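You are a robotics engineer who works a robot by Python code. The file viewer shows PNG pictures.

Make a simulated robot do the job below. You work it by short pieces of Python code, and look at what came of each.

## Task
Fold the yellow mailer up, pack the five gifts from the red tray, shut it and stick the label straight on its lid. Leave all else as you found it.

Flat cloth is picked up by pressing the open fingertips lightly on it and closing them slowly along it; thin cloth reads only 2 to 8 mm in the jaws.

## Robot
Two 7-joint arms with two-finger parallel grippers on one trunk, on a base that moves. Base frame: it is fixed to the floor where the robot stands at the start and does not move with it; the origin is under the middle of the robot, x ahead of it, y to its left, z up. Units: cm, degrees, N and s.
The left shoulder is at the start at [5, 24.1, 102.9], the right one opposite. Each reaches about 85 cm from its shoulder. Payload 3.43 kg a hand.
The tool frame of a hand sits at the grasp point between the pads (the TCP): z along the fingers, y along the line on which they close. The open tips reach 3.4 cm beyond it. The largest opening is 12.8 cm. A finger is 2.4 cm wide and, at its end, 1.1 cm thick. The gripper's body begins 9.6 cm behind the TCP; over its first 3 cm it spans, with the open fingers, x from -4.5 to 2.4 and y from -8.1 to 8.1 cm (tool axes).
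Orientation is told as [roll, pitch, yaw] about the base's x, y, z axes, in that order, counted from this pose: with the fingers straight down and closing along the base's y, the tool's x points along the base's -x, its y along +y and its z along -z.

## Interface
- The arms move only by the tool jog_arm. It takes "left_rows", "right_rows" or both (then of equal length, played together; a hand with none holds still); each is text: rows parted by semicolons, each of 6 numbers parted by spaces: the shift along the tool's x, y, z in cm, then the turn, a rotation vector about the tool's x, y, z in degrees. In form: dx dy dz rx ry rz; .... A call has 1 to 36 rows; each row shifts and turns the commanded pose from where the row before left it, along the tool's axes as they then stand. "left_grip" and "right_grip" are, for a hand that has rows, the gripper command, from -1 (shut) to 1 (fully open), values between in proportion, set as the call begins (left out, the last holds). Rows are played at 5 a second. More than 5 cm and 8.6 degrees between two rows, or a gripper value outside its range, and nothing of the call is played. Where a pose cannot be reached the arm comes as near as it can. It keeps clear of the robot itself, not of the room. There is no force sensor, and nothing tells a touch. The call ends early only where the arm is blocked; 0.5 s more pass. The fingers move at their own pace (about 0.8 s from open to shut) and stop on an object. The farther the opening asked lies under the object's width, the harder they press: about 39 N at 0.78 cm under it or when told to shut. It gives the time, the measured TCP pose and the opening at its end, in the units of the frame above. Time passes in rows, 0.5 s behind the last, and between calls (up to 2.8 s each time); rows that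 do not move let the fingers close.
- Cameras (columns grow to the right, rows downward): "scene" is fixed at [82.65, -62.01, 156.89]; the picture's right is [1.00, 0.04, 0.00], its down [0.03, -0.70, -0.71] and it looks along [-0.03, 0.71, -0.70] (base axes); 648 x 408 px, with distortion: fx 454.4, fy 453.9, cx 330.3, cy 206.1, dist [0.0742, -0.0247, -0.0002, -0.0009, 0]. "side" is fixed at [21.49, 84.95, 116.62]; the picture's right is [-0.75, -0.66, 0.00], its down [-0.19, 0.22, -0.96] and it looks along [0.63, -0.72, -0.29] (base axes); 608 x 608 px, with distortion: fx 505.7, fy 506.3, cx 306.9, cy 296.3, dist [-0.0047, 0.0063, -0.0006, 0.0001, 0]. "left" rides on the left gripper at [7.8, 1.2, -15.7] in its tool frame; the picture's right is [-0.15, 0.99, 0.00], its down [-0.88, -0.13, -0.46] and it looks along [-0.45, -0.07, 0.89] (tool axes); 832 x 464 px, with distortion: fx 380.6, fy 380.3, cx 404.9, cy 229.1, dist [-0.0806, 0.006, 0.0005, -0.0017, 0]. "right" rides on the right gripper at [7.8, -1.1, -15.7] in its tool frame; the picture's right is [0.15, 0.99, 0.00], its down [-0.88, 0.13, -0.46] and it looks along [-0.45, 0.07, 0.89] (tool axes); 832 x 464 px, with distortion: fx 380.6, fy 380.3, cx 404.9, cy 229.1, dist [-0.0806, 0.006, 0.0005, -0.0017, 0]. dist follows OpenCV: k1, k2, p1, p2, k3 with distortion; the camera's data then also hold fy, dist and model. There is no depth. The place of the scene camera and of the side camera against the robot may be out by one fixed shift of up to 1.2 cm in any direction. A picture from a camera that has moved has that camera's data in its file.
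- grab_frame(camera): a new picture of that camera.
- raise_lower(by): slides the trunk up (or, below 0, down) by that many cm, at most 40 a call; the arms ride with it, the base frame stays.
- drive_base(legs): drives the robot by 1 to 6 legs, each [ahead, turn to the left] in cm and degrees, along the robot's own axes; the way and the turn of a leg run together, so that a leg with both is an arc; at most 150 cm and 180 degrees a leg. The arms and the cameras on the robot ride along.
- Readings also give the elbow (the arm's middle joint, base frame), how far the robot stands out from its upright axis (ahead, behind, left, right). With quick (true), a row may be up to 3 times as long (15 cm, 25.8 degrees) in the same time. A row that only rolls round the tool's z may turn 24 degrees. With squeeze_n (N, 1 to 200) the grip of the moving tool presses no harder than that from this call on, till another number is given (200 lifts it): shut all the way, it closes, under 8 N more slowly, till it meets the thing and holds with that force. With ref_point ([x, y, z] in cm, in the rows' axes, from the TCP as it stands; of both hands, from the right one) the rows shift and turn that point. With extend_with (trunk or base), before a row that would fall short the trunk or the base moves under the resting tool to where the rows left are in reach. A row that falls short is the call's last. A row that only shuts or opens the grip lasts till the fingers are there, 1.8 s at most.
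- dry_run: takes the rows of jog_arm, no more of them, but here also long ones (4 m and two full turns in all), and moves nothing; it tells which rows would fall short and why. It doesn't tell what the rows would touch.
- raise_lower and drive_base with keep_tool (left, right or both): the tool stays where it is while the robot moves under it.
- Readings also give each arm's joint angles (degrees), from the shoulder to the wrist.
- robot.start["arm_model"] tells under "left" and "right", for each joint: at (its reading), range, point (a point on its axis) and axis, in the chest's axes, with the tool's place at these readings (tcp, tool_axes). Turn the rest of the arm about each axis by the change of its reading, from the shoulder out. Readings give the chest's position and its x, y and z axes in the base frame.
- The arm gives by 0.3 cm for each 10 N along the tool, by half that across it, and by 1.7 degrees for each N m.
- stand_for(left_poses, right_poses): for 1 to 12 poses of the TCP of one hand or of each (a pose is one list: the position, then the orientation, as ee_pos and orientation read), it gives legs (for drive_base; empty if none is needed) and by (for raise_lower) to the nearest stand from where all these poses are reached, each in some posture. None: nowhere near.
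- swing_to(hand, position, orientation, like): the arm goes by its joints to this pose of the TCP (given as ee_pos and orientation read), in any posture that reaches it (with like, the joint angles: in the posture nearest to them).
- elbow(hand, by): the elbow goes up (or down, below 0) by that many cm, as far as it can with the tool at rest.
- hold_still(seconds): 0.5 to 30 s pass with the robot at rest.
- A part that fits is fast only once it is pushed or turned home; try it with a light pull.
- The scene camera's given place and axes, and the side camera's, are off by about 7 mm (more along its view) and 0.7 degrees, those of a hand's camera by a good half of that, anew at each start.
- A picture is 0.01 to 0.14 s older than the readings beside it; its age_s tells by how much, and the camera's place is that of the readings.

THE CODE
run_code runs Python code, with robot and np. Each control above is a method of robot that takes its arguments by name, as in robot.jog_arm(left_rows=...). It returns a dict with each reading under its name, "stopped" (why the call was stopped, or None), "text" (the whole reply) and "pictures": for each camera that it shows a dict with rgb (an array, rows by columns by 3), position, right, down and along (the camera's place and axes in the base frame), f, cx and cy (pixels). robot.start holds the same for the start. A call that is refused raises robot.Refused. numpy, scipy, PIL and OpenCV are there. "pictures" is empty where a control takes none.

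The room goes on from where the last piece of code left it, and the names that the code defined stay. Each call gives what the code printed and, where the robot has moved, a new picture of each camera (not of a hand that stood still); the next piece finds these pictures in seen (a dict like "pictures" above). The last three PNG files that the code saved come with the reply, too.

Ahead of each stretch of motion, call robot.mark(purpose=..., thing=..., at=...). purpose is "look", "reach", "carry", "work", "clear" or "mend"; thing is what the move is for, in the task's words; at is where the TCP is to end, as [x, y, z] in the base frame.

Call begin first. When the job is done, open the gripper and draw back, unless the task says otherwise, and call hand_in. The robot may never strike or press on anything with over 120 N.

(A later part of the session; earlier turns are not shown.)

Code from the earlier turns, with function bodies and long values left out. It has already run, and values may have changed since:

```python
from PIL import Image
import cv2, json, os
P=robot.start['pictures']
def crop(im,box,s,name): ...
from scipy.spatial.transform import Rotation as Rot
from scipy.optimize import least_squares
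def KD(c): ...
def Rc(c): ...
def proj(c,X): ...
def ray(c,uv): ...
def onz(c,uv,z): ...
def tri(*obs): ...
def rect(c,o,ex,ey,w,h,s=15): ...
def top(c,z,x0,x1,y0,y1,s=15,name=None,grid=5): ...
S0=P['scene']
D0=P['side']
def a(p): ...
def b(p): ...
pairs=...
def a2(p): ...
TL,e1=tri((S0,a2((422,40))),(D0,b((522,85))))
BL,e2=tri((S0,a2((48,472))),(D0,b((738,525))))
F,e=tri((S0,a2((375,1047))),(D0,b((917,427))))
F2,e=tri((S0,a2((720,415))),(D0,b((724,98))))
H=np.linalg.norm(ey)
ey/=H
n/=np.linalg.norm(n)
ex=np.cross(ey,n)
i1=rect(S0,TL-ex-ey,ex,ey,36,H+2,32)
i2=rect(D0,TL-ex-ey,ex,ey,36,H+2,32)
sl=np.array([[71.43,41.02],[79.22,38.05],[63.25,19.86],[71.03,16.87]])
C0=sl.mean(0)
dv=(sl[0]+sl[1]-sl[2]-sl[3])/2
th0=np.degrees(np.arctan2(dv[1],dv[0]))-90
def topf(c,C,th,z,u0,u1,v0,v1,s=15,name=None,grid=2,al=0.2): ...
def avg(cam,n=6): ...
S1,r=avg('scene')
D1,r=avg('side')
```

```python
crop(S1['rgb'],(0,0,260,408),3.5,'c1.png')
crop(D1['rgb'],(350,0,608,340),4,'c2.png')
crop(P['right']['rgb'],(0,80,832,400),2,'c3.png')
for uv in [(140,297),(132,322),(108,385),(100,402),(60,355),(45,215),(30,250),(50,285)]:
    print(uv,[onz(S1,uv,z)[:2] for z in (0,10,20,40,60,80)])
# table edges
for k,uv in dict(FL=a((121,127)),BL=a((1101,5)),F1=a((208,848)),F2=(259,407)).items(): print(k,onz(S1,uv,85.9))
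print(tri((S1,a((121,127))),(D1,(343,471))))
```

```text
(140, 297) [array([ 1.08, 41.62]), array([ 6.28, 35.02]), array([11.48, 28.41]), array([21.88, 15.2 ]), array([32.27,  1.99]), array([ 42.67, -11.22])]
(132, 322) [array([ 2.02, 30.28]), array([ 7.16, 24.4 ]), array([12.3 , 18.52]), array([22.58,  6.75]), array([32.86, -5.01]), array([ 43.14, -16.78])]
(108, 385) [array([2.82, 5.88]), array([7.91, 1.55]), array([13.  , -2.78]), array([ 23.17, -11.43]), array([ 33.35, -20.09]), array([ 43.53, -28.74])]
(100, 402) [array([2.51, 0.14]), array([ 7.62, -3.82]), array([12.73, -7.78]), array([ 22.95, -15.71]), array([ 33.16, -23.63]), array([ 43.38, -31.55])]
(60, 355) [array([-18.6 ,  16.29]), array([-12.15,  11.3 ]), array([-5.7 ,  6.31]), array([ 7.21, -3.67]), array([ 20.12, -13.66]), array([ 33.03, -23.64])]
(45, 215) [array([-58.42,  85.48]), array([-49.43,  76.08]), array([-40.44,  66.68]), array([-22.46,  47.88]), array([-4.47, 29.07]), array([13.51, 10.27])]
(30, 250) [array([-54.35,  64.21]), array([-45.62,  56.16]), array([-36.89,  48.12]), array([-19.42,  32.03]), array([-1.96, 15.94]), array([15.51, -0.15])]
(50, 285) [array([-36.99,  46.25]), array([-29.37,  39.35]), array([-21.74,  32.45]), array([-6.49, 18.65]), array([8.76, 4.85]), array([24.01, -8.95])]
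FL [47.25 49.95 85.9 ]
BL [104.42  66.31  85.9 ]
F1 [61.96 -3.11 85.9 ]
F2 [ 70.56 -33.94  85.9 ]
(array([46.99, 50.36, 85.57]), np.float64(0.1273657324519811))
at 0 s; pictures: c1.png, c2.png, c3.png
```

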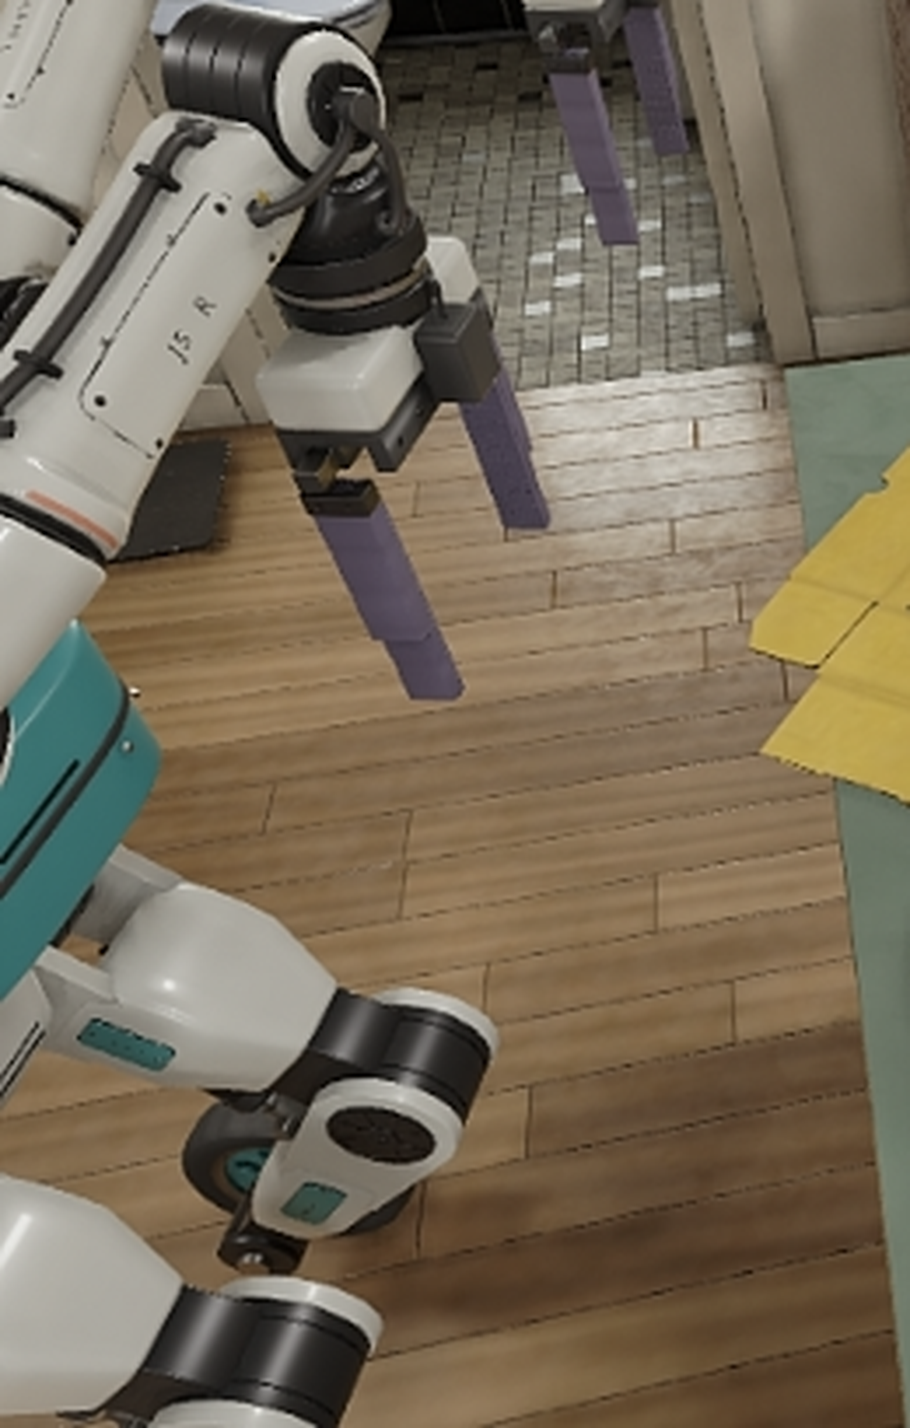

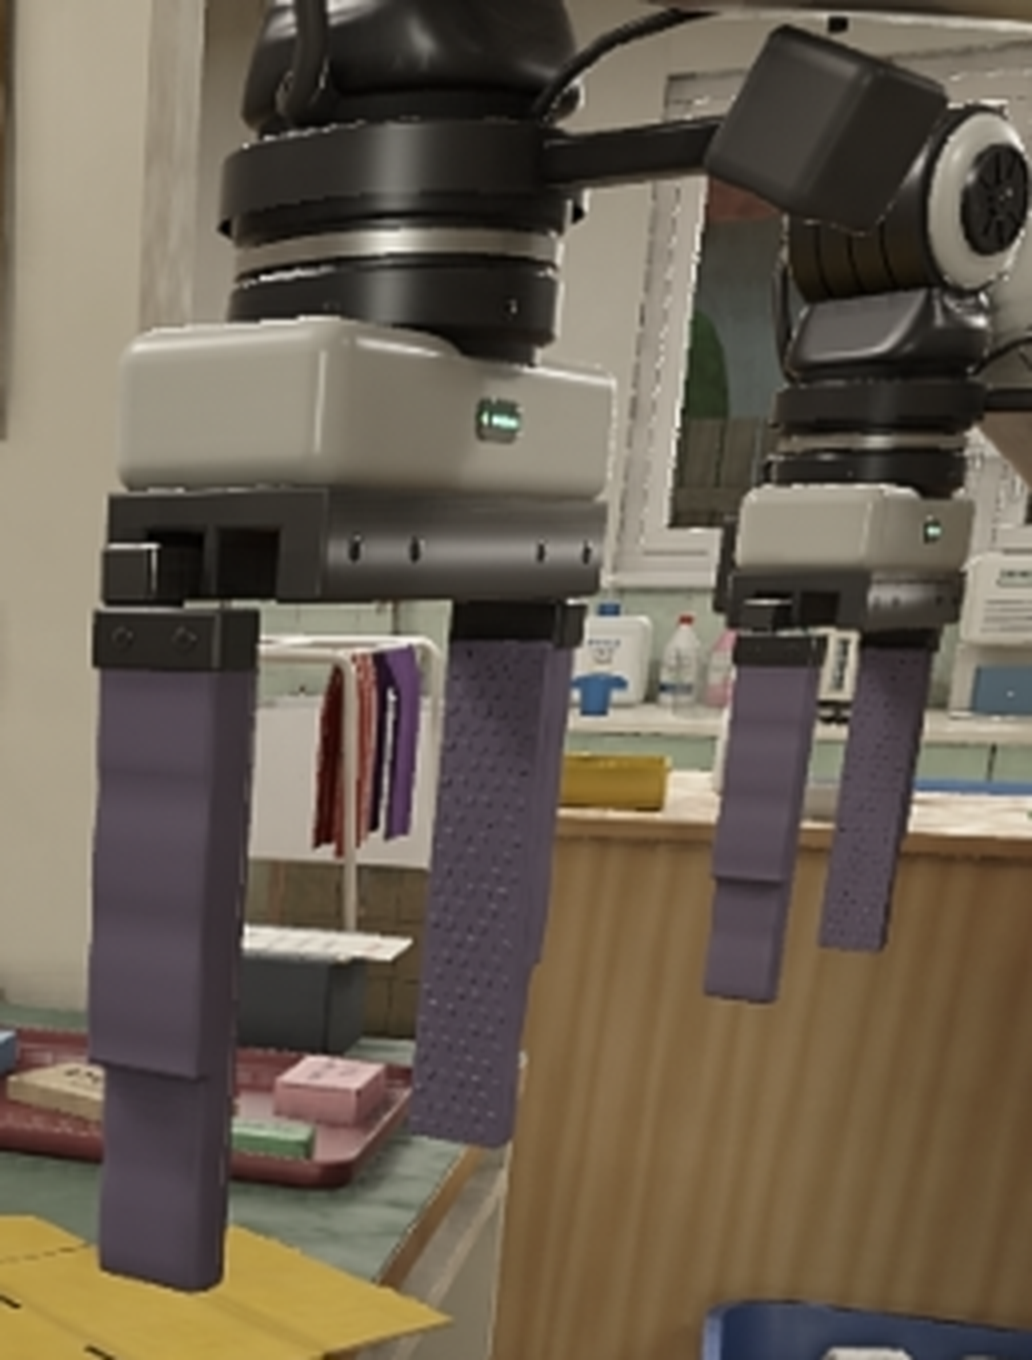

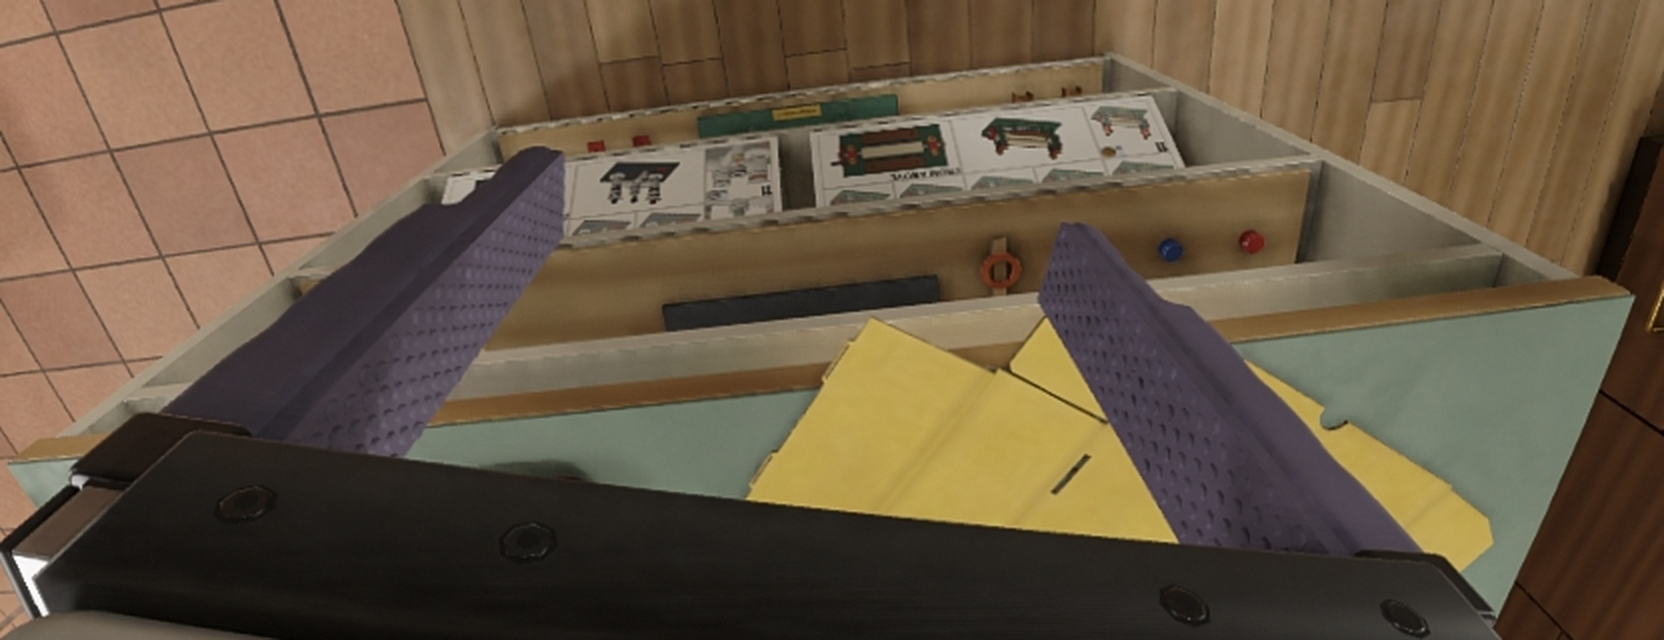

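```python
R0=np.diag([-1.,1,-1])
def o2R(o): return Rot.from_euler('xyz',o,degrees=True).as_matrix()@R0
def R2o(R): return Rot.from_matrix(R@R0.T).as_euler('xyz',degrees=True)
def rv(axis,deg): axis=np.asarray(axis,float); return Rot.from_rotvec(axis/np.linalg.norm(axis)*np.radians(deg)).as_matrix()
AM=robot.start['arm_model']
def rod(a,t):
    K=np.array([[0,-a[2],a[1]],[a[2],0,-a[0]],[-a[1],a[0],0]]); return np.eye(3)+np.sin(t)*K+(1-np.cos(t))*K@K
MD={h:dict(at=np.array(AM[h]['at']),rng=np.array(AM[h]['range']),p=np.array(AM[h]['point']),ax=np.array(AM[h]['axis'])/np.linalg.norm(AM[h]['axis'],axis=1)[:,None],tcp=np.array(AM[h]['tcp']),R=np.array(AM[h]['tool_axes']).T) for h in AM}
def fk(h,q):
    m=MD[h]; R=np.eye(3); t=np.zeros(3); pts=[];axs=[]
    for i in range(7):
        pts.append(R@m['p'][i]+t); axs.append(R@m['ax'][i])
        Ri=rod(m['ax'][i],np.radians(q[i]-m['at'][i])); t=t+R@(m['p'][i]-Ri@m['p'][i]); R=R@Ri
    return R@m['tcp']+t,R@m['R'],np.array(pts),np.array(axs)
def ik(h,p,R,q0,it=60,marg=3):
    q=np.array(q0,float); lo,hi=MD[h]['rng'].T; lo=lo+marg; hi=hi-marg
    for _ in range(it):
        P_,R_,pts,axs=fk(h,q)
        e=np.r_[(p-P_)/20,Rot.from_matrix(R@R_.T).as_rotvec()]
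        if np.linalg.norm(e)<1e-3: break
        J=np.vstack([np.cross(axs,P_-pts).T/20,axs.T])
        for k in range(3):
            dq=np.degrees(J.T@np.linalg.solve(J@J.T+2e-3*np.eye(6),e))
            blk=((q<=lo)&(dq<0))|((q>=hi)&(dq>0))
            if not blk.any(): break
            J[:,blk]=0
        dq*=min(1,20/max(1e-9,abs(dq).max())); q=np.clip(q+dq,lo,hi)
    return q,np.linalg.norm(e[:3])*20,np.degrees(np.linalg.norm(e[3:]))
def boxV(x0,x1,y0,y1,z0,z1): return np.array([[x,y,z] for x in (x0,x1) for y in (y0,y1) for z in (z0,z1)],float)
BE=[(0,1),(2,3),(4,5),(6,7),(0,2),(1,3),(4,6),(5,7),(0,4),(1,5),(2,6),(3,7)]
def handboxes(h,w):
    s=1 if h=='left' else -1; B={}
    for n,k in (('p',1),('m',-1)):
        B['tip'+n]=(-1.2,1.2,*sorted((k*w/2,k*(w/2+1.1))),-0.5,3.4)
        B['fin'+n]=(-1.25,1.25,*sorted((k*w/2,k*(w/2+1.6))),-9.6,-0.5)
    B['body']=(-2.4,2.4,-6.3,6.3,-15,-9.6); B['plug']=(-4.5,-2.4,-1.7,1.7,-15,-10)
    B['flange']=(-3.6,3.6,-3.6,3.6,-20,-15); B['wrist']=(-4.2,4.2,-4.2,4.2,-27.5,-20); B['cam']=(5.5,11,s*1.2-2.3,s*1.2+2.3,-20,-14.8)
    return B
def drawpoly(im,c,V,E,col,s,off=(0,0)):
    for i,j in E:
        L=V[i]+np.linspace(0,1,6)[:,None]*(V[j]-V[i]); u=proj(c,L)
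        if (u<-9000).any(): continue
        u=(u-off+.5)*s-.5
        cv2.polylines(im,[(u*16).astype(np.int32)],False,col,1,cv2.LINE_AA,4)
def view(c,box=None,s=2):
    if box is None: box=(0,0,c['rgb'].shape[1],c['rgb'].shape[0])
    I=Image.fromarray(c['rgb']).crop(box); return np.array(I.resize((int(I.width*s),int(I.height*s)),Image.LANCZOS))
def drawhand(im,c,h,p,R,w,s,off=(0,0),col=(0,255,0),only=None):
    for k,b_ in handboxes(h,w).items():
        if only and k[:3] not in only: continue
        drawpoly(im,c,boxV(*b_)@R.T+p,BE,col,s,off)
st=robot.start
for c,box,s,n in ((S1,(60,0,200,210),6,'c1.png'),(D1,(350,0,608,340),4,'c2.png')):
    im=view(c,box,s)
    for h in ('left','right'): drawhand(im,c,h,np.array(st[h+'_ee_pos']),o2R(st[h+'_orientation']),12.8,s,box[:2])
    Image.fromarray(im).save(n)
ims=[]
for h in ('left','right'):
    im=view(P[h],(0,100,832,400),2); drawhand(im,P[h],h,np.array(st[h+'_ee_pos']),o2R(st[h+'_orientation']),12.8,2,(0,100),only=('tip','fin')); ims.append(im)
Image.fromarray(np.vstack(ims)).save('c3.png')
```

```text
at 0 s; pictures: c1.png, c2.png, c3.png
```

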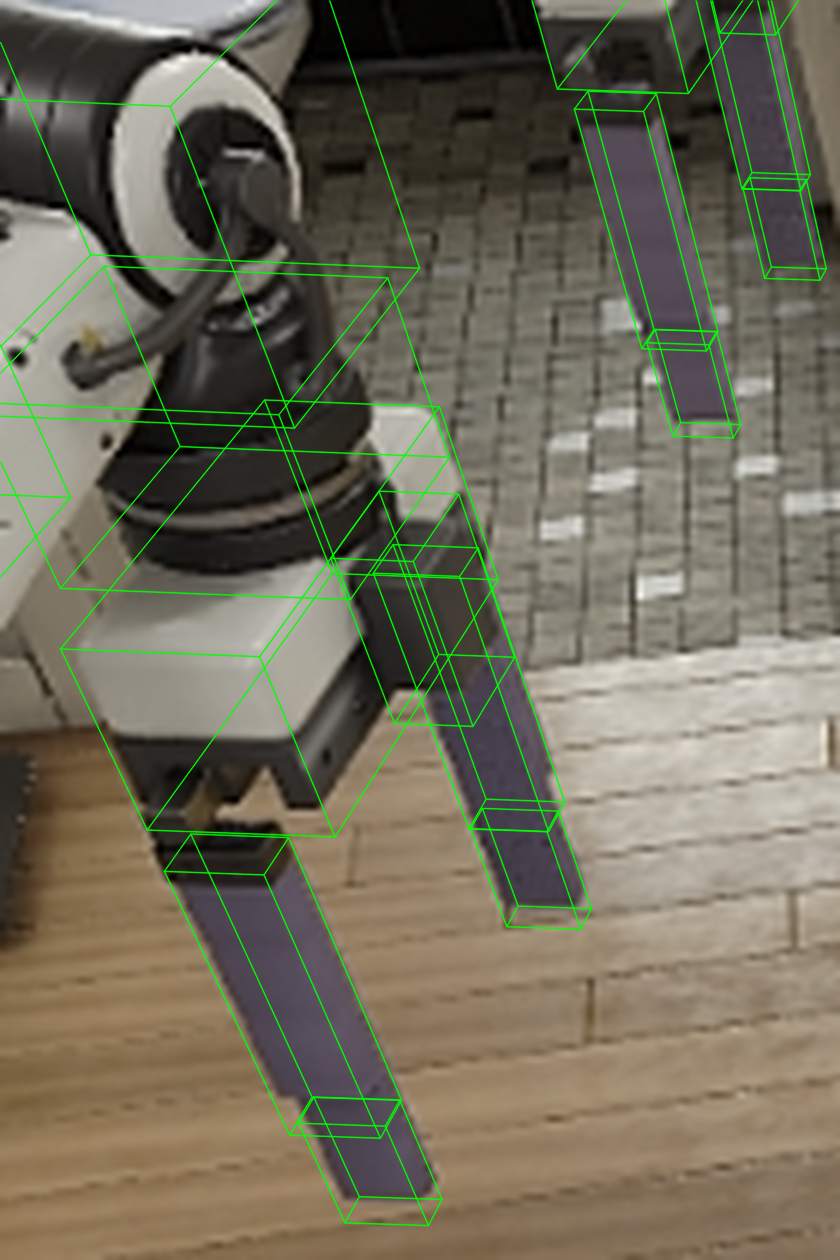

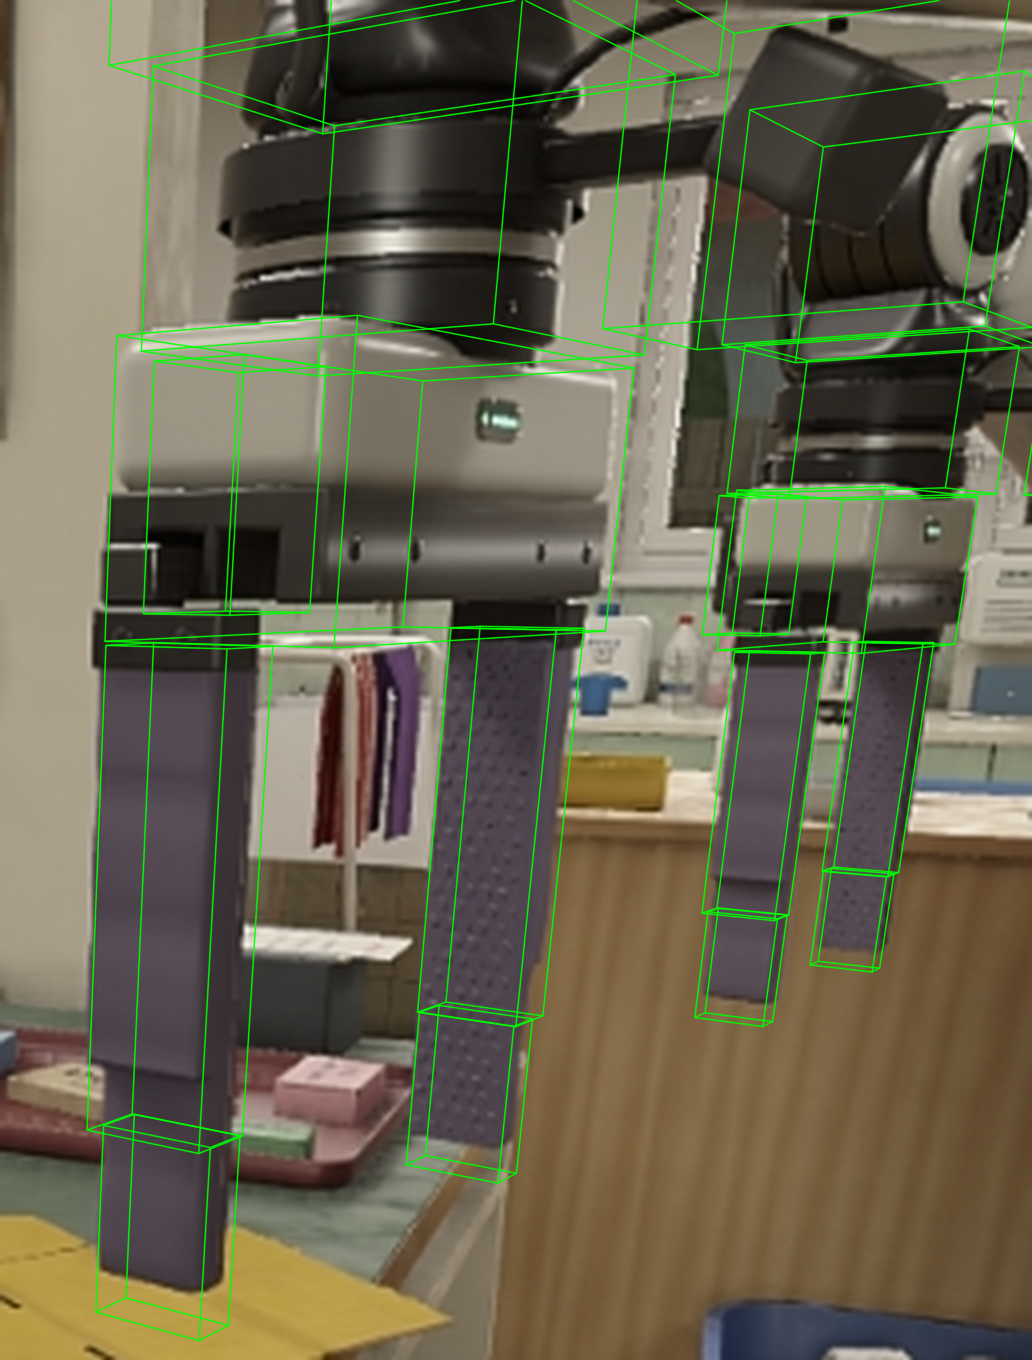

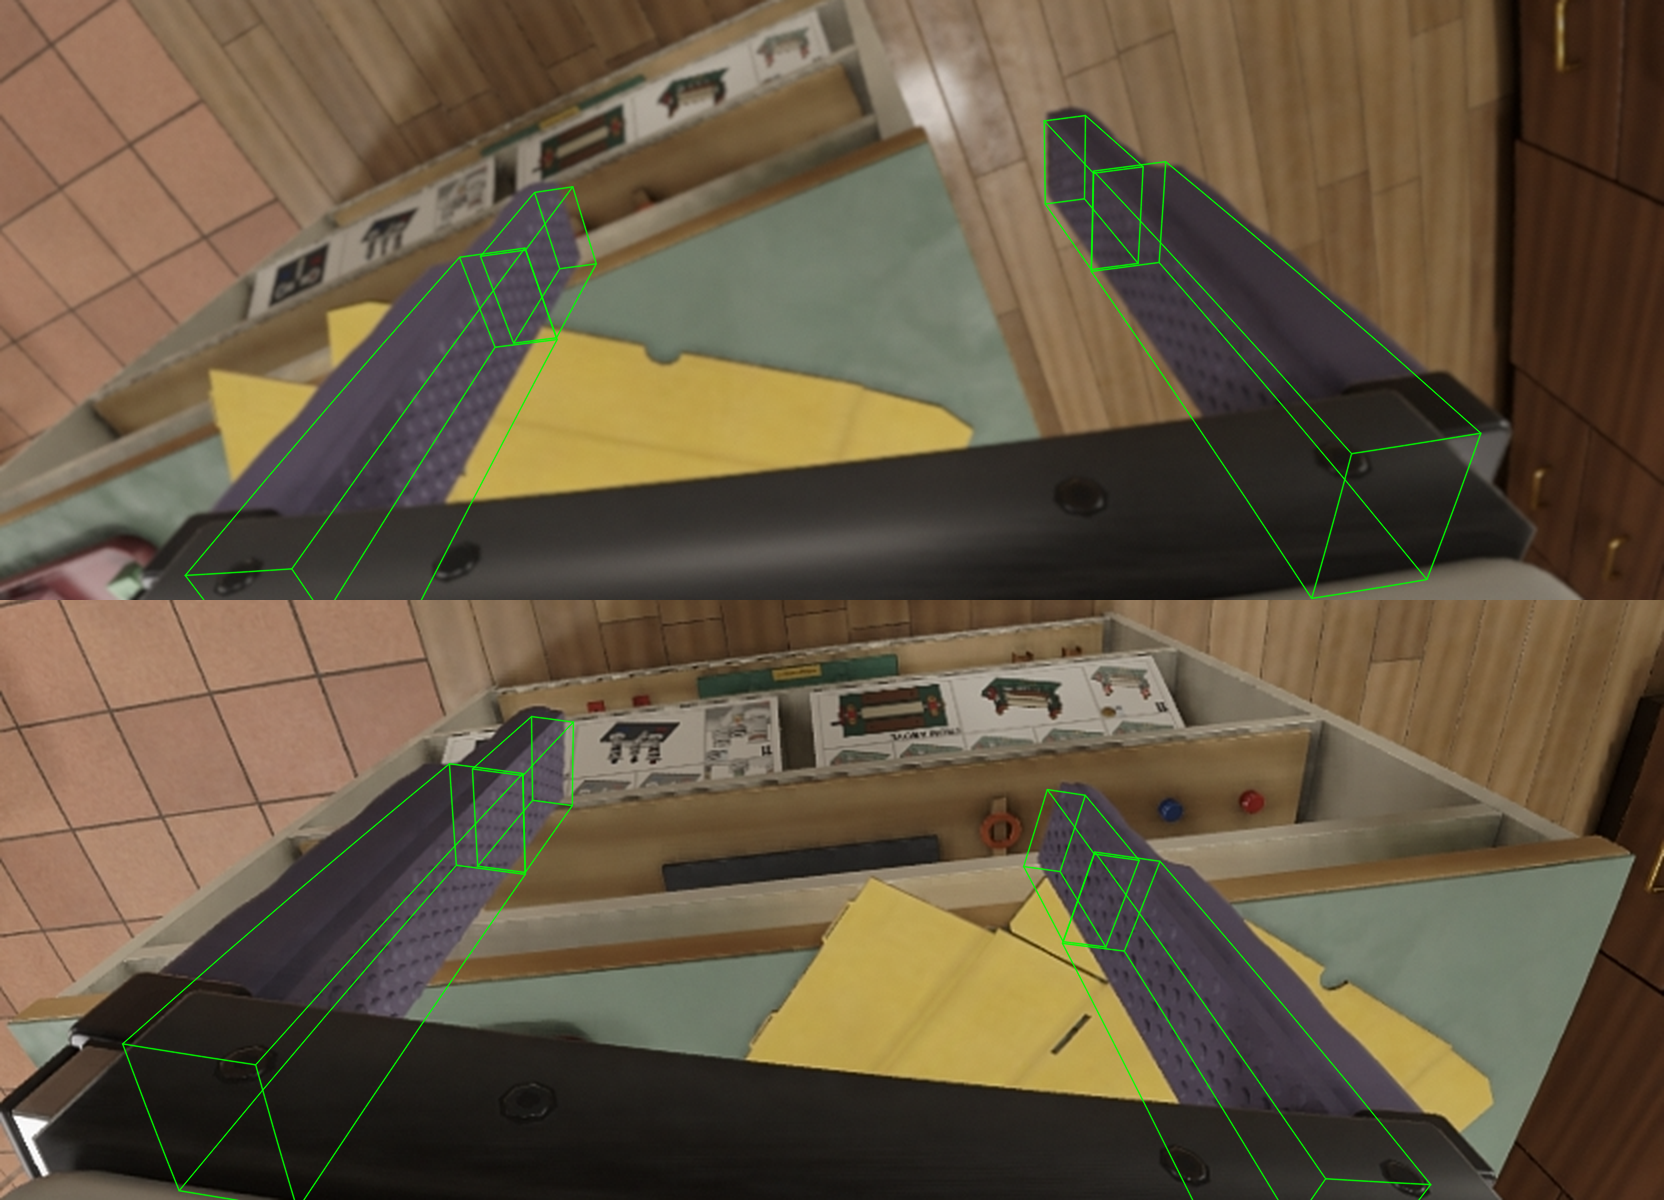

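```python
CAL={k:np.zeros(6) for k in ('scene','side','left','right')}
def corr(c,d):
    c=dict(c); M=Rc(c); U,_,Vt=np.linalg.svd(M); M=U@Vt
    c['position']=np.array(c['position'])+M.T@d[:3]
    M=Rot.from_rotvec(np.radians(d[3:])).as_matrix()@M
    c['right'],c['down'],c['along']=M; return c
def cc(name,c): return corr(c,CAL[name])
KN=[]  # (cam, pic, X, uv, sigma)
FE={}  # name -> list of (cam,pic,uv,sigma)
def tp(h,st,x): return np.array(st[h+'_ee_pos'])+o2R(st[h+'_orientation'])@np.array(x)
for cam,pic,h,y,off in [('scene',S1,'right',-7.5,(-1/6,-25/6)),('scene',S1,'right',6.4,(-4/6,-21/6)),('scene',S1,'left',-7.5,(2/6,-15/6)),('scene',S1,'left',6.4,(1/6,-12/6)),
   ('side',D1,'left',7.5,(-1/4,-44/4)),('side',D1,'left',-6.4,(-2/4,-34/4)),('side',D1,'right',7.5,(5/4,-22/4)),('side',D1,'right',-6.4,(5/4,-21/4))]:
    X=tp(h,st,[0,y,3.4]); KN.append((cam,pic,X,proj(pic,X)+off,0.7))
def hc(p,k): return ((p[0]+.5)/2-.5,(p[1]-600*k+.5)/2+100-.5)
for h,k,pts in (('left',0,[([1.2,-6.4,3.4],(563,181)),([-1.2,-6.4,3.4],(581,257)),([1.2,6.4,3.4],(1046,110)),([-1.2,6.4,3.4],(1046,192))]),('right',1,[([1.2,-6.4,3.4],(566,708)),([-1.2,-6.4,3.4],(564,793)),([1.2,6.4,3.4],(1060,782)),([-1.2,6.4,3.4],(1037,860))])):
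    for x,p in pts: KN.append((h,P[h],tp(h,st,x),hc(p,k),2.0))
for k,(p,q) in pairs.items(): FE[k]=[('scene',S1,a(p),0.7),('side',D1,b(q),0.7)]
FE['innerRF']+=[('right',P['right'],hc((872,878),1),1),('left',P['left'],hc((210,369),0),1)]
FE['slotRF']+=[('right',P['right'],hc((1071,1034),1),1)]
FE['notch']=[('scene',S1,a((268,293)),1),('side',D1,b((1015,913)),1),('right',P['right'],hc((1331,989),1),1.5),('left',P['left'],hc((666,364),0),1.5)]
FE['earLF']+=[('right',P['right'],hc((1493,1103),1),1),('left',P['left'],hc((972,429),0),1)]
FE['tabFL']=[('scene',S1,a((121,127)),0.7),('side',D1,(343,471),0.7),('right',P['right'],hc((1634,856),1),1),('left',P['left'],hc((928,143),0),1)]
def BA():
    names=list(CAL); fe=list(FE)
    X0=np.array([tri(*[(cc(o[0],o[1]),o[2]) for o in FE[k]])[0] for k in fe])
    def res(x):
        d={n:x[6*i:6*i+6] for i,n in enumerate(names)}; sh=x[24:27]; X=x[27:].reshape(-1,3); r=[]; cache={}
        def g(n,pic):
            if id(pic) not in cache: cache[id(pic)]=corr(pic,d[n])
            return cache[id(pic)]
        for n,pic,Xk,uv,s in KN: r+=list((proj(g(n,pic),Xk)-uv)/s)
        for i,k in enumerate(fe):
            for n,pic,uv,s in FE[k]: r+=list((proj(g(n,pic),X[i])-uv)/s)
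        for n,pic in (('scene',S1),('side',D1)):
            r+=list((d[n][:3]-Rc(pic)@sh)/[.4,.4,.6])+list(d[n][3:]/.45)
        for n in ('left','right'): r+=list(d[n][:3]/[.25,.25,.35])+list(d[n][3:]/.3)
        return np.r_[r,sh/.7]
    s=least_squares(res,np.r_[np.concatenate([CAL[n] for n in names]),0,0,0,X0.ravel()],loss='soft_l1',f_scale=2)
    for i,n in enumerate(names): CAL[n]=s.x[6*i:6*i+6]
    print('rms',np.sqrt(np.mean(s.fun**2)),CAL,s.x[24:27])
    return dict(zip(fe,s.x[27:].reshape(-1,3)))
XF=BA()
for k,v in XF.items(): print(k,v)
```

```text
rms 0.5583867906647486 {'scene': array([ 0.02,  1.  ,  0.52, -0.14,  0.13, -0.26]), 'side': array([ 0.22,  0.98,  0.08, -0.18,  0.24, -0.14]), 'left': array([ 0.07,  0.09,  0.43,  0.29, -0.16,  0.14]), 'right': array([-0.2 ,  0.16,  0.69,  0.02, -0.35,  0.27])} [-0.08 -0.18 -0.91]
slotLF [71.37 41.09 85.29]
slotLB [79.18 38.1  85.31]
slotRF [63.19 19.87 85.27]
slotRB [70.99 16.86 85.33]
innerLF [73.98 56.89 85.37]
innerLB [87.54 51.69 85.43]
innerRF [54.76  6.3  85.21]
lidL [103.18  35.14  85.44]
lidR [90.75  2.96 85.34]
notch [57.74 34.24 85.43]
earLF [65.48 51.74 85.23]
earRF [51.86 15.99 85.21]
tabFL [46.9  50.36 84.7 ]
at 0 s; pictures: none, as the robot has not moved
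```

```python
ZT=85.07; ZC=85.3
T0=np.array([47.0,50.3]); TA=15.6
EA=np.array([np.cos(np.radians(TA)),np.sin(np.radians(TA))]); EB=np.array([EA[1],-EA[0]])
def ab(a_,b_): return T0+a_*EA+b_*EB
def toab(p): d=np.asarray(p)[...,:2]-T0; return np.stack([d@EA,d@EB],-1)
def Rz(t): return rv([0,0,1],t)
class Fr:
    def __init__(s,c,th,z=None): s.c=np.r_[np.asarray(c,float)[:2],ZC if z is None else z]; s.th=th; s.R=Rz(th)
    def w(s,p): return s.c+np.asarray(p,float)@s.R.T
    def l(s,p): return (np.asarray(p,float)-s.c)@s.R
    def __repr__(s): return f'Fr(c={s.c}, th={s.th:.2f}; ab={toab(s.c)}, rel={s.th-TA:.1f})'
def Rdir(g,dl,xh=(-1,0,0)):
    g,dl=np.radians([g,dl]); z=np.array([np.cos(g)*np.cos(dl),-np.sin(g)*np.cos(dl),-np.sin(dl)])
    x=np.array(xh,float); x-=z*(x@z); x/=np.linalg.norm(x); return np.c_[x,np.cross(z,x),z]
def tipP(F,tip,Rl): # TCP pose from fingertip centre given in frame F
    R=F.R@Rl; return F.w(tip)-3.4*R[:,2],R
sl=np.array([XF[k][:2] for k in ('slotLF','slotLB','slotRF','slotRB')]); dv=(sl[0]+sl[1]-sl[2]-sl[3])/2
B0=Fr(sl.mean(0),np.degrees(np.arctan2(dv[1],dv[0]))-90); print(B0)
rng=np.random.default_rng(0)
def sols(h,p,R,ch,n=14):
    pc=ch.l(p); Rl=ch.R.T@R; out=[]
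    for i in range(n):
        lo,hi=MD[h]['rng'].T
        q,e,er=ik(h,pc,Rl,MD['left']['at'] if (i==0 and h=='left') else rng.uniform(lo,hi)*0.7)
        if e<0.1 and er<0.5: out.append((q,fk(h,q)[2][3]))
    return out
B1=Fr(ab(13,19.5),TA+30)
keys={'hold0':('right',tipP(B0,[1.3,-6,0],Rdir(0,60))),'hold1':('right',tipP(B1,[1.3,-6,0],Rdir(0,60))),
'fw0':('left',tipP(B1,[-14,9,-3],Rdir(20,60))),'fw1':('left',tipP(B1,[-6,9,4],Rdir(20,50))),
'fe1':('left',tipP(B1,[-3,11,3],Rdir(70,50))),'lid0':('left',tipP(B1,[24,9.5,-1.3],Rdir(90,5))),'lid0b':('left',tipP(B1,[24,9.5,-1.3],Rdir(80,10))),'lid1':('left',tipP(B1,[6,9,7],Rdir(90,20))),
'be0':('left',tipP(B1,[10,17,3],Rdir(90,50))),'fl0':('left',tipP(B1,[-4,25,-3],Rdir(90,55))),'fl1':('left',tipP(B1,[0,8,9],Rdir(90,85))),'fl2':('left',tipP(B1,[0,11.7,1.5],Rdir(90,90)))}
for zs in (103,113):
  for (ar,br,hd) in ((-42,34,5),(-39,28,3)):
    ch=Fr(ab(ar,br),TA+hd,zs); print('--',zs,ar,br,hd)
    for k,(h,(p,R)) in keys.items():
        s=sols(h,p,R,ch,8); w=ch.l(p-23.6*R[:,2]); d=np.linalg.norm(w-[5,24.1*(1 if h=='left' else -1),0])
        print(k,len(s),'wrist',w,round(d,1),(s[0][0].round(),s[0][1].round()) if s else '')
```

```text
Fr(c=[71.18 28.98 85.3 ], th=-21.07; ab=[17.56 27.04], rel=-36.7)
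-- 103 -42 34 5
hold0 1 wrist [46.83  5.38  5.68] 51.5 (array([ 101.,    1.,  -94.,   73., -106.,  101.,  -69.]), array([ 36., -22.,   6.]))
hold1 1 wrist [47.53 -0.94  5.68] 48.8 (array([  54.,  -20.,  -21.,   82.,    4., -108.,    7.]), array([ 30., -13., -15.]))
fw0 3 wrist [26.11 10.71  2.68] 25.1 (array([  80.,   33.,  -74.,  139.,   62., -111.,  124.]), array([32., 39., -4.]))
fw1 4 wrist [29.52 13.76  6.98] 27.5 (array([-43., 144.,  58., 134.,  75., -70., 129.]), array([24., 41., 18.]))
fe1 7 wrist [36.41 30.62  5.98] 32.6 (array([-26., 125.,  25., 123., 116., -29.,  72.]), array([15., 49., 16.]))
lid0 0 wrist [ 62.42  52.78 -16.65] 66.3 
lid0b 5 wrist [ 58.54  50.19 -14.31] 61.3 (array([ 72.,  28., -42.,   7., 131., -76., -11.]), array([32., 37., -7.]))
lid1 7 wrist [46.97 43.34 -1.47] 46.2 (array([  72.,   67.,  -69.,   89.,  -38.,   50., -156.]), array([18., 52., -4.]))
be0 6 wrist [50.6  45.01  5.98] 50.5 (array([-53., 126.,  42.,  76., 152., -60.,  22.]), array([21., 49., 10.]))
fl0 7 wrist [35.32 44.65  1.42] 36.7 (array([-15.,  91.,  17., 114., 116., -66.,  44.]), array([ 7., 55.,  1.]))
fl1 4 wrist [51.68 19.03 18.2 ] 50.4 (array([ 140.,   19., -141.,   77.,  145.,  -76.,   55.]), array([25., 33., 22.]))
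fl2 2 wrist [51.11 20.26 10.8 ] 47.5 (array([ 123.,   33., -120.,   85.,  118.,  -83.,   68.]), array([28., 40., 14.]))
-- 103 -39 28 3
hold0 3 wrist [43.31  1.17  5.68] 46.2 (array([  93.,   10.,  -83.,   89.,   65., -110.,  112.]), array([ 36., -28.,   2.]))
hold1 4 wrist [44.23 -5.12  5.68] 43.9 (array([ 79.,  17., -66.,  96.,  59., -90.,  43.]), array([ 35., -32.,  -5.]))
fw0 3 wrist [22.41  5.78  2.68] 25.4 (array([  89.,   20.,  -82.,  138.,   68., -112.,  142.]), array([35., 33., -0.]))
fw1 3 wrist [25.72  8.95  6.98] 26.6 (array([  96.,   30.,  -79.,  136.,   65., -110.,  130.]), array([33., 38.,  3.]))
fe1 3 wrist [32.01 26.04  5.98] 27.7 (array([-19., 135.,  21., 134., 105., -20.,  96.]), array([14., 45., 21.]))
lid0 5 wrist [ 57.23  49.09 -16.65] 60.3 (array([  81.,   36., -126.,   27.,   36.,   76.,  156.]), array([31., 41., -5.]))
lid0b 7 wrist [ 53.44  46.36 -14.31] 55.2 (array([ 91.,   1., 125.,  58., -38., -99., -33.]), array([36., 26., -0.]))
lid1 5 wrist [42.12 39.12 -1.47] 40.1 (array([ 30.,  29.,   6., 106.,  86., -86.,  54.]), array([ 20.,  39., -22.]))
be0 6 wrist [45.69 40.92  5.98] 44.4 (array([-43., 121.,  36.,  94., 144., -51.,  34.]), array([18., 50., 11.]))
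fl0 5 wrist [30.43 40.02  1.42] 30.0 (array([ -9.,  74.,  21., 129., 101., -78.,  62.]), array([ 6., 54., -8.]))
fl1 2 wrist [47.67 14.99 18.2 ] 47.3 (array([  97.,   28.,  -67.,   86.,   96., -112.,   88.]), array([33., 37.,  4.]))
fl2 3 wrist [47.06 16.19 10.8 ] 44.1 (array([  93.,   35.,  -74.,   95.,   94., -107.,   88.]), array([31., 40.,  2.]))
-- 113 -42 34 5
hold0 2 wrist [46.83  5.38 -4.32] 51.4 (array([  77.,    0.,  -80.,   73.,   46., -106.,  107.]), array([ 35., -22.,  -7.]))
hold1 2 wrist [47.53 -0.94 -4.32] 48.6 (array([  78.,   11.,  -82.,   82., -124.,   73., -133.]), array([ 35., -28.,  -6.]))
fw0 6 wrist [26.11 10.71 -7.32] 26.0 (array([  -3.,  -20.,  -26.,  137.,  -34., -109.,   28.]), array([  5.,  13., -29.]))
fw1 4 wrist [29.52 13.76 -3.02] 26.8 (array([  54.,   37.,  -60.,  136.,   30., -109.,  101.]), array([ 26.,  41., -14.]))
fe1 6 wrist [36.41 30.62 -4.02] 32.3 (array([-37., 138.,  11., 124.,  94.,  -3.,  91.]), array([21., 44., 18.]))
lid0 0 wrist [ 62.42  52.78 -26.65] 69.5 
lid0b 0 wrist [ 58.54  50.19 -24.31] 64.3 
lid1 5 wrist [ 46.97  43.34 -11.47] 47.6 (array([ 44.,  60., -46.,  85., 133., -51.,  18.]), array([ 18.,  50., -11.]))
be0 7 wrist [50.6  45.01 -4.02] 50.3 (array([-63., 126.,  38.,  77., 158., -49.,  11.]), array([23., 48.,  7.]))
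fl0 5 wrist [35.32 44.65 -8.58] 37.6 (array([-32., 101.,   8., 112., 124., -41.,  29.]), array([10., 54.,  4.]))
fl1 4 wrist [51.68 19.03  8.2 ] 47.7 (array([ 122.,   30., -124.,   85.,  121.,  -73.,   68.]), array([29., 38., 14.]))
fl2 4 wrist [51.11 20.26  0.8 ] 46.3 (array([  91.,   39.,  -90.,   89.,  -89.,   91., -105.]), array([30., 42.,  0.]))
-- 113 -39 28 3
hold0 2 wrist [43.31  1.17 -4.32] 46.1 (array([  80.,   11.,  -85.,   90.,   53., -106.,  114.]), array([ 35., -28.,  -5.]))
hold1 5 wrist [44.23 -5.12 -4.32] 43.8 (array([  95.,   20., -104.,   96.,   68.,  -59.,   58.]), array([ 35., -33.,   2.]))
fw0 3 wrist [22.41  5.78 -7.32] 26.3 (array([  81.,   21., -101.,  137.,   49., -103.,  144.]), array([34., 33., -5.]))
fw1 5 wrist [25.72  8.95 -3.02] 25.8 (array([   7.,  -20.,  -32.,  137.,  -40., -112.,   34.]), array([ 10.,  13., -28.]))
fe1 7 wrist [32.01 26.04 -4.02] 27.4 (array([-48., 125.,  32., 134.,  57., -26., 125.]), array([20., 49., 11.]))
lid0 0 wrist [ 57.23  49.09 -26.65] 63.7 
lid0b 4 wrist [ 53.44  46.36 -24.31] 58.6 (array([  68.,   42., -104.,   41., -159.,  -55.,  -32.]), array([27., 43., -9.]))
lid1 5 wrist [ 42.12  39.12 -11.47] 41.6 (array([ 111.,   64., -139.,  102., -161.,  -29.,  -29.]), array([19., 51.,  4.]))
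be0 8 wrist [45.69 40.92 -4.02] 44.2 (array([-57., 120.,  37.,  95., 144., -40.,  27.]), array([20., 50.,  8.]))
fl0 8 wrist [30.43 40.02 -8.58] 31.2 (array([-20.,  72.,  12., 126.,  91., -63.,  53.]), array([ 4., 54., -9.]))
fl1 1 wrist [47.67 14.99  8.2 ] 44.4 (array([ 129.,   25., -130.,   94.,  -53.,   65., -103.]), array([28., 36., 17.]))
fl2 2 wrist [47.06 16.19  0.8 ] 42.8 (array([  74.,   35.,  -67.,   99., -102.,  105.,  -93.]), array([31., 40., -7.]))
at 0 s; pictures: none, as the robot has not moved
```

```python
LAST={}
def upd(r):
    LAST.update({k:v for k,v in r.items() if k!='pictures'}); return r
upd(robot.start)
def meas(h): return np.array(LAST[h+'_ee_pos'],float),o2R(LAST[h+'_orientation'])
def chest():
    ax=np.array(LAST['chest axes']); return Fr(LAST['chest position'],np.degrees(np.arctan2(ax[0][1],ax[0][0])),LAST['chest position'][2])
p,R=tipP(B0,[1.3,-6,0],Rdir(0,75))
robot.mark(purpose='reach',thing='yellow mailer',at=[float(x) for x in p])
r=upd(robot.raise_lower(by=11)); print(r['text'])
r=upd(robot.drive_base(legs=[[2,23],[15,-2]])); print(r['text'])
print(chest())
```

```text
clock: 1.9
left_ee_pos: [41.45, 45.02, 116.76]
left_orientation: [-0.1, -0.1, 0.0]
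left_width: 12.8
left_joint angles: [-17.2, 128.0, 30.0, 79.2, 124.7, -103.2, 9.2]
left_elbow: [12.26, 47.86, 132.04]
right_ee_pos: [44.03, 1.21, 115.3]
right_orientation: [0.1, 0.1, 0.0]
right_width: 12.82
right_joint angles: [111.1, 2.6, -71.4, 67.7, 103.7, -115.3, 71.7]
right_elbow: [33.95, -23.84, 125.77]
trunk travel left (down, up): [-31.0, 9.1]
robot x, y, heading: [-0.36, 0.14, 0.1]
stands out: [48.6, 28.0, 54.8, 30.5]
chest position: [0.04, -0.05, 114.0]
chest axes: [[1.0, 0.0, -0.0002], [0.0, 1.0, -0.0001], [0.0002, 0.0001, 1.0]]
clock: 4.8
left_ee_pos: [37.95, 62.93, 116.88]
left_orientation: [0.0, 0.0, 21.3]
left_width: 12.8
left_joint angles: [-17.3, 128.1, 30.1, 79.0, 124.8, -103.3, 9.1]
left_elbow: [9.88, 55.36, 132.37]
right_ee_pos: [56.22, 23.28, 115.44]
right_orientation: [0.0, 0.0, 21.3]
right_width: 12.82
right_joint angles: [111.2, 2.5, -71.3, 67.6, 103.7, -115.3, 71.7]
right_elbow: [55.51, -3.92, 125.61]
trunk travel left (down, up): [-31.0, 9.1]
robot x, y, heading: [15.65, 5.9, 21.6]
stands out: [48.5, 28.0, 54.8, 30.5]
chest position: [15.7, 5.94, 113.96]
chest axes: [[0.9318, 0.3629, -0.0003], [-0.3629, 0.9318, 0.0], [0.0003, 0.0001, 1.0]]
Fr(c=[ 15.7    5.94 113.96], th=21.28; ab=[-42.08  34.31], rel=5.7)
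at 5 s; pictures: scene, right, left, side
```

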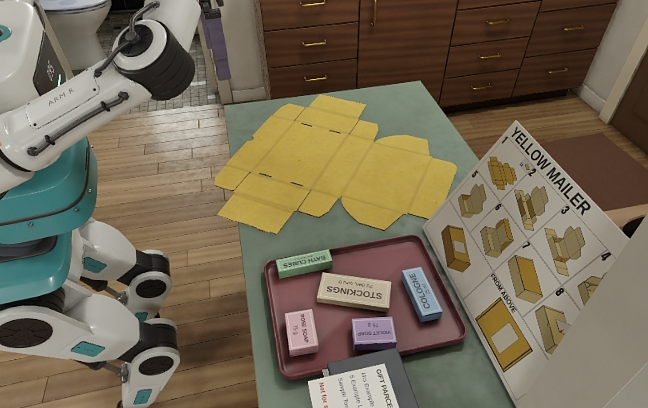

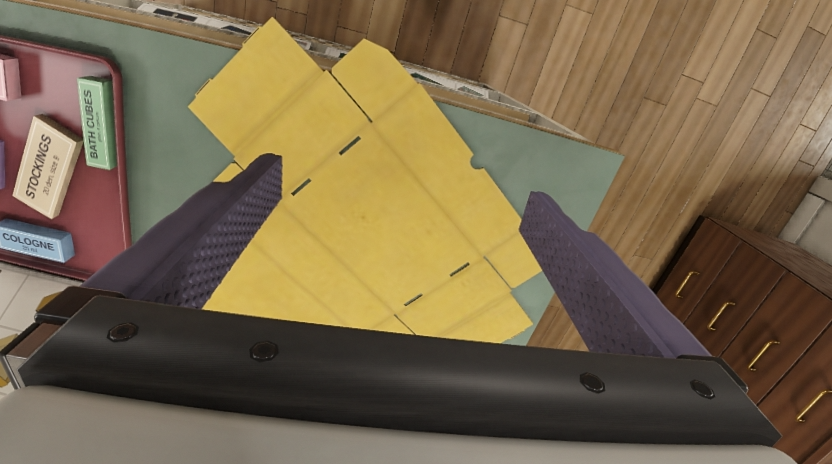

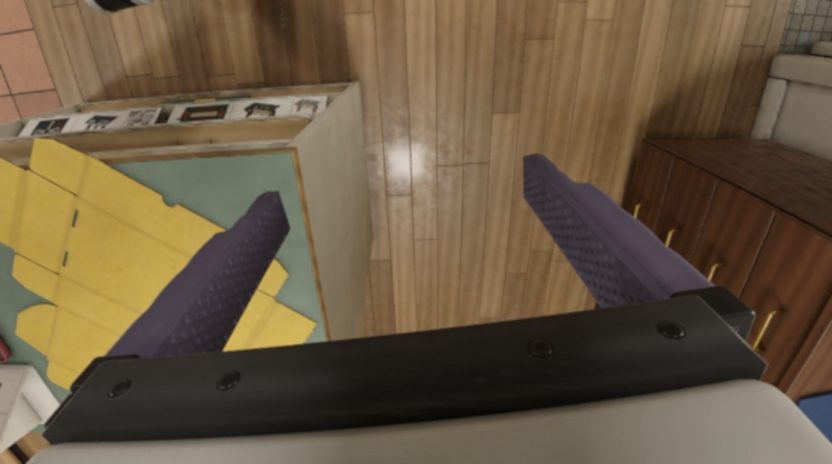

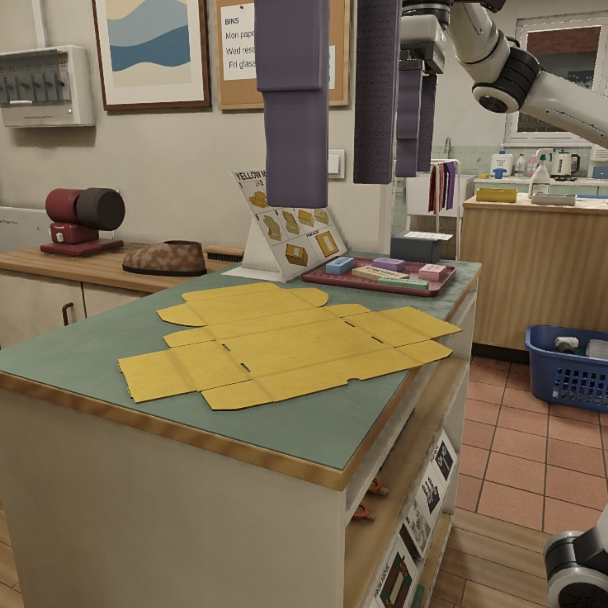

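```python
V1={k:dict(v) for k,v in seen.items()}; st1=dict(LAST)
# blank model: hinge lines in the flat blank, z=0 is the top face
FU=7.85; FV=12.0; H=7.35
def mir(P_): return [(u,-v) for u,v in P_][::-1]
PAN={}
def addp(n,par,hp,hax,poly): PAN[n]=dict(par=par,hp=None if hp is None else np.array(hp,float),ax=None if hax is None else np.array(hax,float),V=np.array([(u,v,0.) for u,v in poly]))
addp('floor',None,None,None,[(-FU,-FV),(FU,-FV),(FU,FV),(-FU,FV)])
addp('front','floor',(-FU,0,0),(0,1,0),[(-FU,-11.7),(-FU,11.7),(-15.2,11.7),(-15.2,1.1),(-14.2,0),(-15.2,-1.1),(-15.2,-11.7)])
addp('back','floor',(FU,0,0),(0,-1,0),[(FU,-11.7),(15.1,-11.7),(15.1,11.7),(FU,11.7)])
addp('lid','back',(15.1,0,0),(0,-1,0),[(15.1,-11),(30.4,-11),(30.4,11),(15.1,11)])
addp('tuck','lid',(30.4,0,0),(0,-1,0),[(30.4,-10.6),(35.7,-10.5),(36.7,-10),(37.1,-9),(37.1,9),(36.7,10),(35.7,10.5),(30.4,10.6)])
for s,k in ((1,'L'),(-1,'R')):
    m=(lambda x:x) if s==1 else mir
    addp('fe'+k,'front',(0,s*11.7,0),(s,0,0),m([(-8.15,11.7),(-8.15,19.2),(-13.6,19.2),(-14.75,16.7),(-15.05,11.7)]))
    addp('be'+k,'back',(0,s*11.7,0),(s,0,0),m([(8.15,11.7),(14.95,11.7),(14.65,16.7),(13.5,19.2),(8.15,19.2)]))
    addp('wing'+k,'lid',(0,s*11,0),(s,0,0),m([(15.35,11),(29.9,11),(27.5,17.4),(22,17.4),(19,16),(16.6,14),(15.5,12.2)]))
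    addp('out'+k,'floor',(0,s*FV,0),(s,0,0),m([(-8,FV),(8,FV),(8,19.35),(-8,19.35)]))
    addp('roll'+k,'out'+k,(0,s*19.35,0),(s,0,0),m([(-7.7,19.35),(7.7,19.35),(7.7,20),(-7.7,20)]))
    addp('in'+k,'roll'+k,(0,s*20,0),(s,0,0),m([(-7.7,20),(7.7,20),(7.35,27.1),(-7.35,27.1)]))
def xf(A):
    T={}
    for n,p_ in PAN.items():
        if p_['par'] is None: T[n]=(np.eye(3),np.zeros(3)); continue
        Rp,tp_=T[p_['par']]; Ri=rod(p_['ax'],np.radians(A.get(n,0)))
        T[n]=(Rp@Ri,tp_+Rp@(p_['hp']-Ri@p_['hp']))
    return T
def fpt(A,n,uv): R_,t=xf(A)[n]; return R_@np.r_[uv,0][:3]+t
SLOTS=[np.array([(u0,s*11.15,0),(u1,s*11.15,0),(u1,s*11.55,0),(u0,s*11.55,0)]) for s in (1,-1) for u0,u1 in ((-5.8,-2.6),(2.6,5.8))]
def ring(n): return [(i,(i+1)%n) for i in range(n)]
def drawbox(im,c,F,A,s,off=(0,0),col=(255,0,0),only=None):
    for n,(R_,t) in xf(A).items():
        if only and n not in only: continue
        V=F.w(PAN[n]['V']@R_.T+t); drawpoly(im,c,V,ring(len(V)),col,s,off)
    for V in SLOTS: drawpoly(im,c,F.w(V),ring(4),col,s,off)
def show(cam,pic,F,A,box=None,s=2,name=None,hands=(),only=None,alpha=0.6):
    c=cc(cam,pic); im0=view(c,box,s); im=im0.copy(); off=(0,0) if box is None else box[:2]
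    if F is not None: drawbox(im,c,F,A,s,off,only=only)
    for h in hands: drawhand(im,c,h,*meas(h),LAST[h+'_width'],s,off,only=('tip','fin'))
    im=cv2.addWeighted(im,alpha,im0,1-alpha,0)
    if name: Image.fromarray(im).save(name)
    return im
show('right',V1['right'],B0,{},(160,0,640,360),3.5,'c1.png',alpha=0.4)
show('side',V1['side'],B0,{},(100,0,480,430),3,'c2.png',hands=('left','right'))
show('left',V1['left'],B0,{},(0,120,360,400),3.5,'c3.png',alpha=0.4)
```

```text
at 5 s; pictures: c1.png, c2.png, c3.png
```

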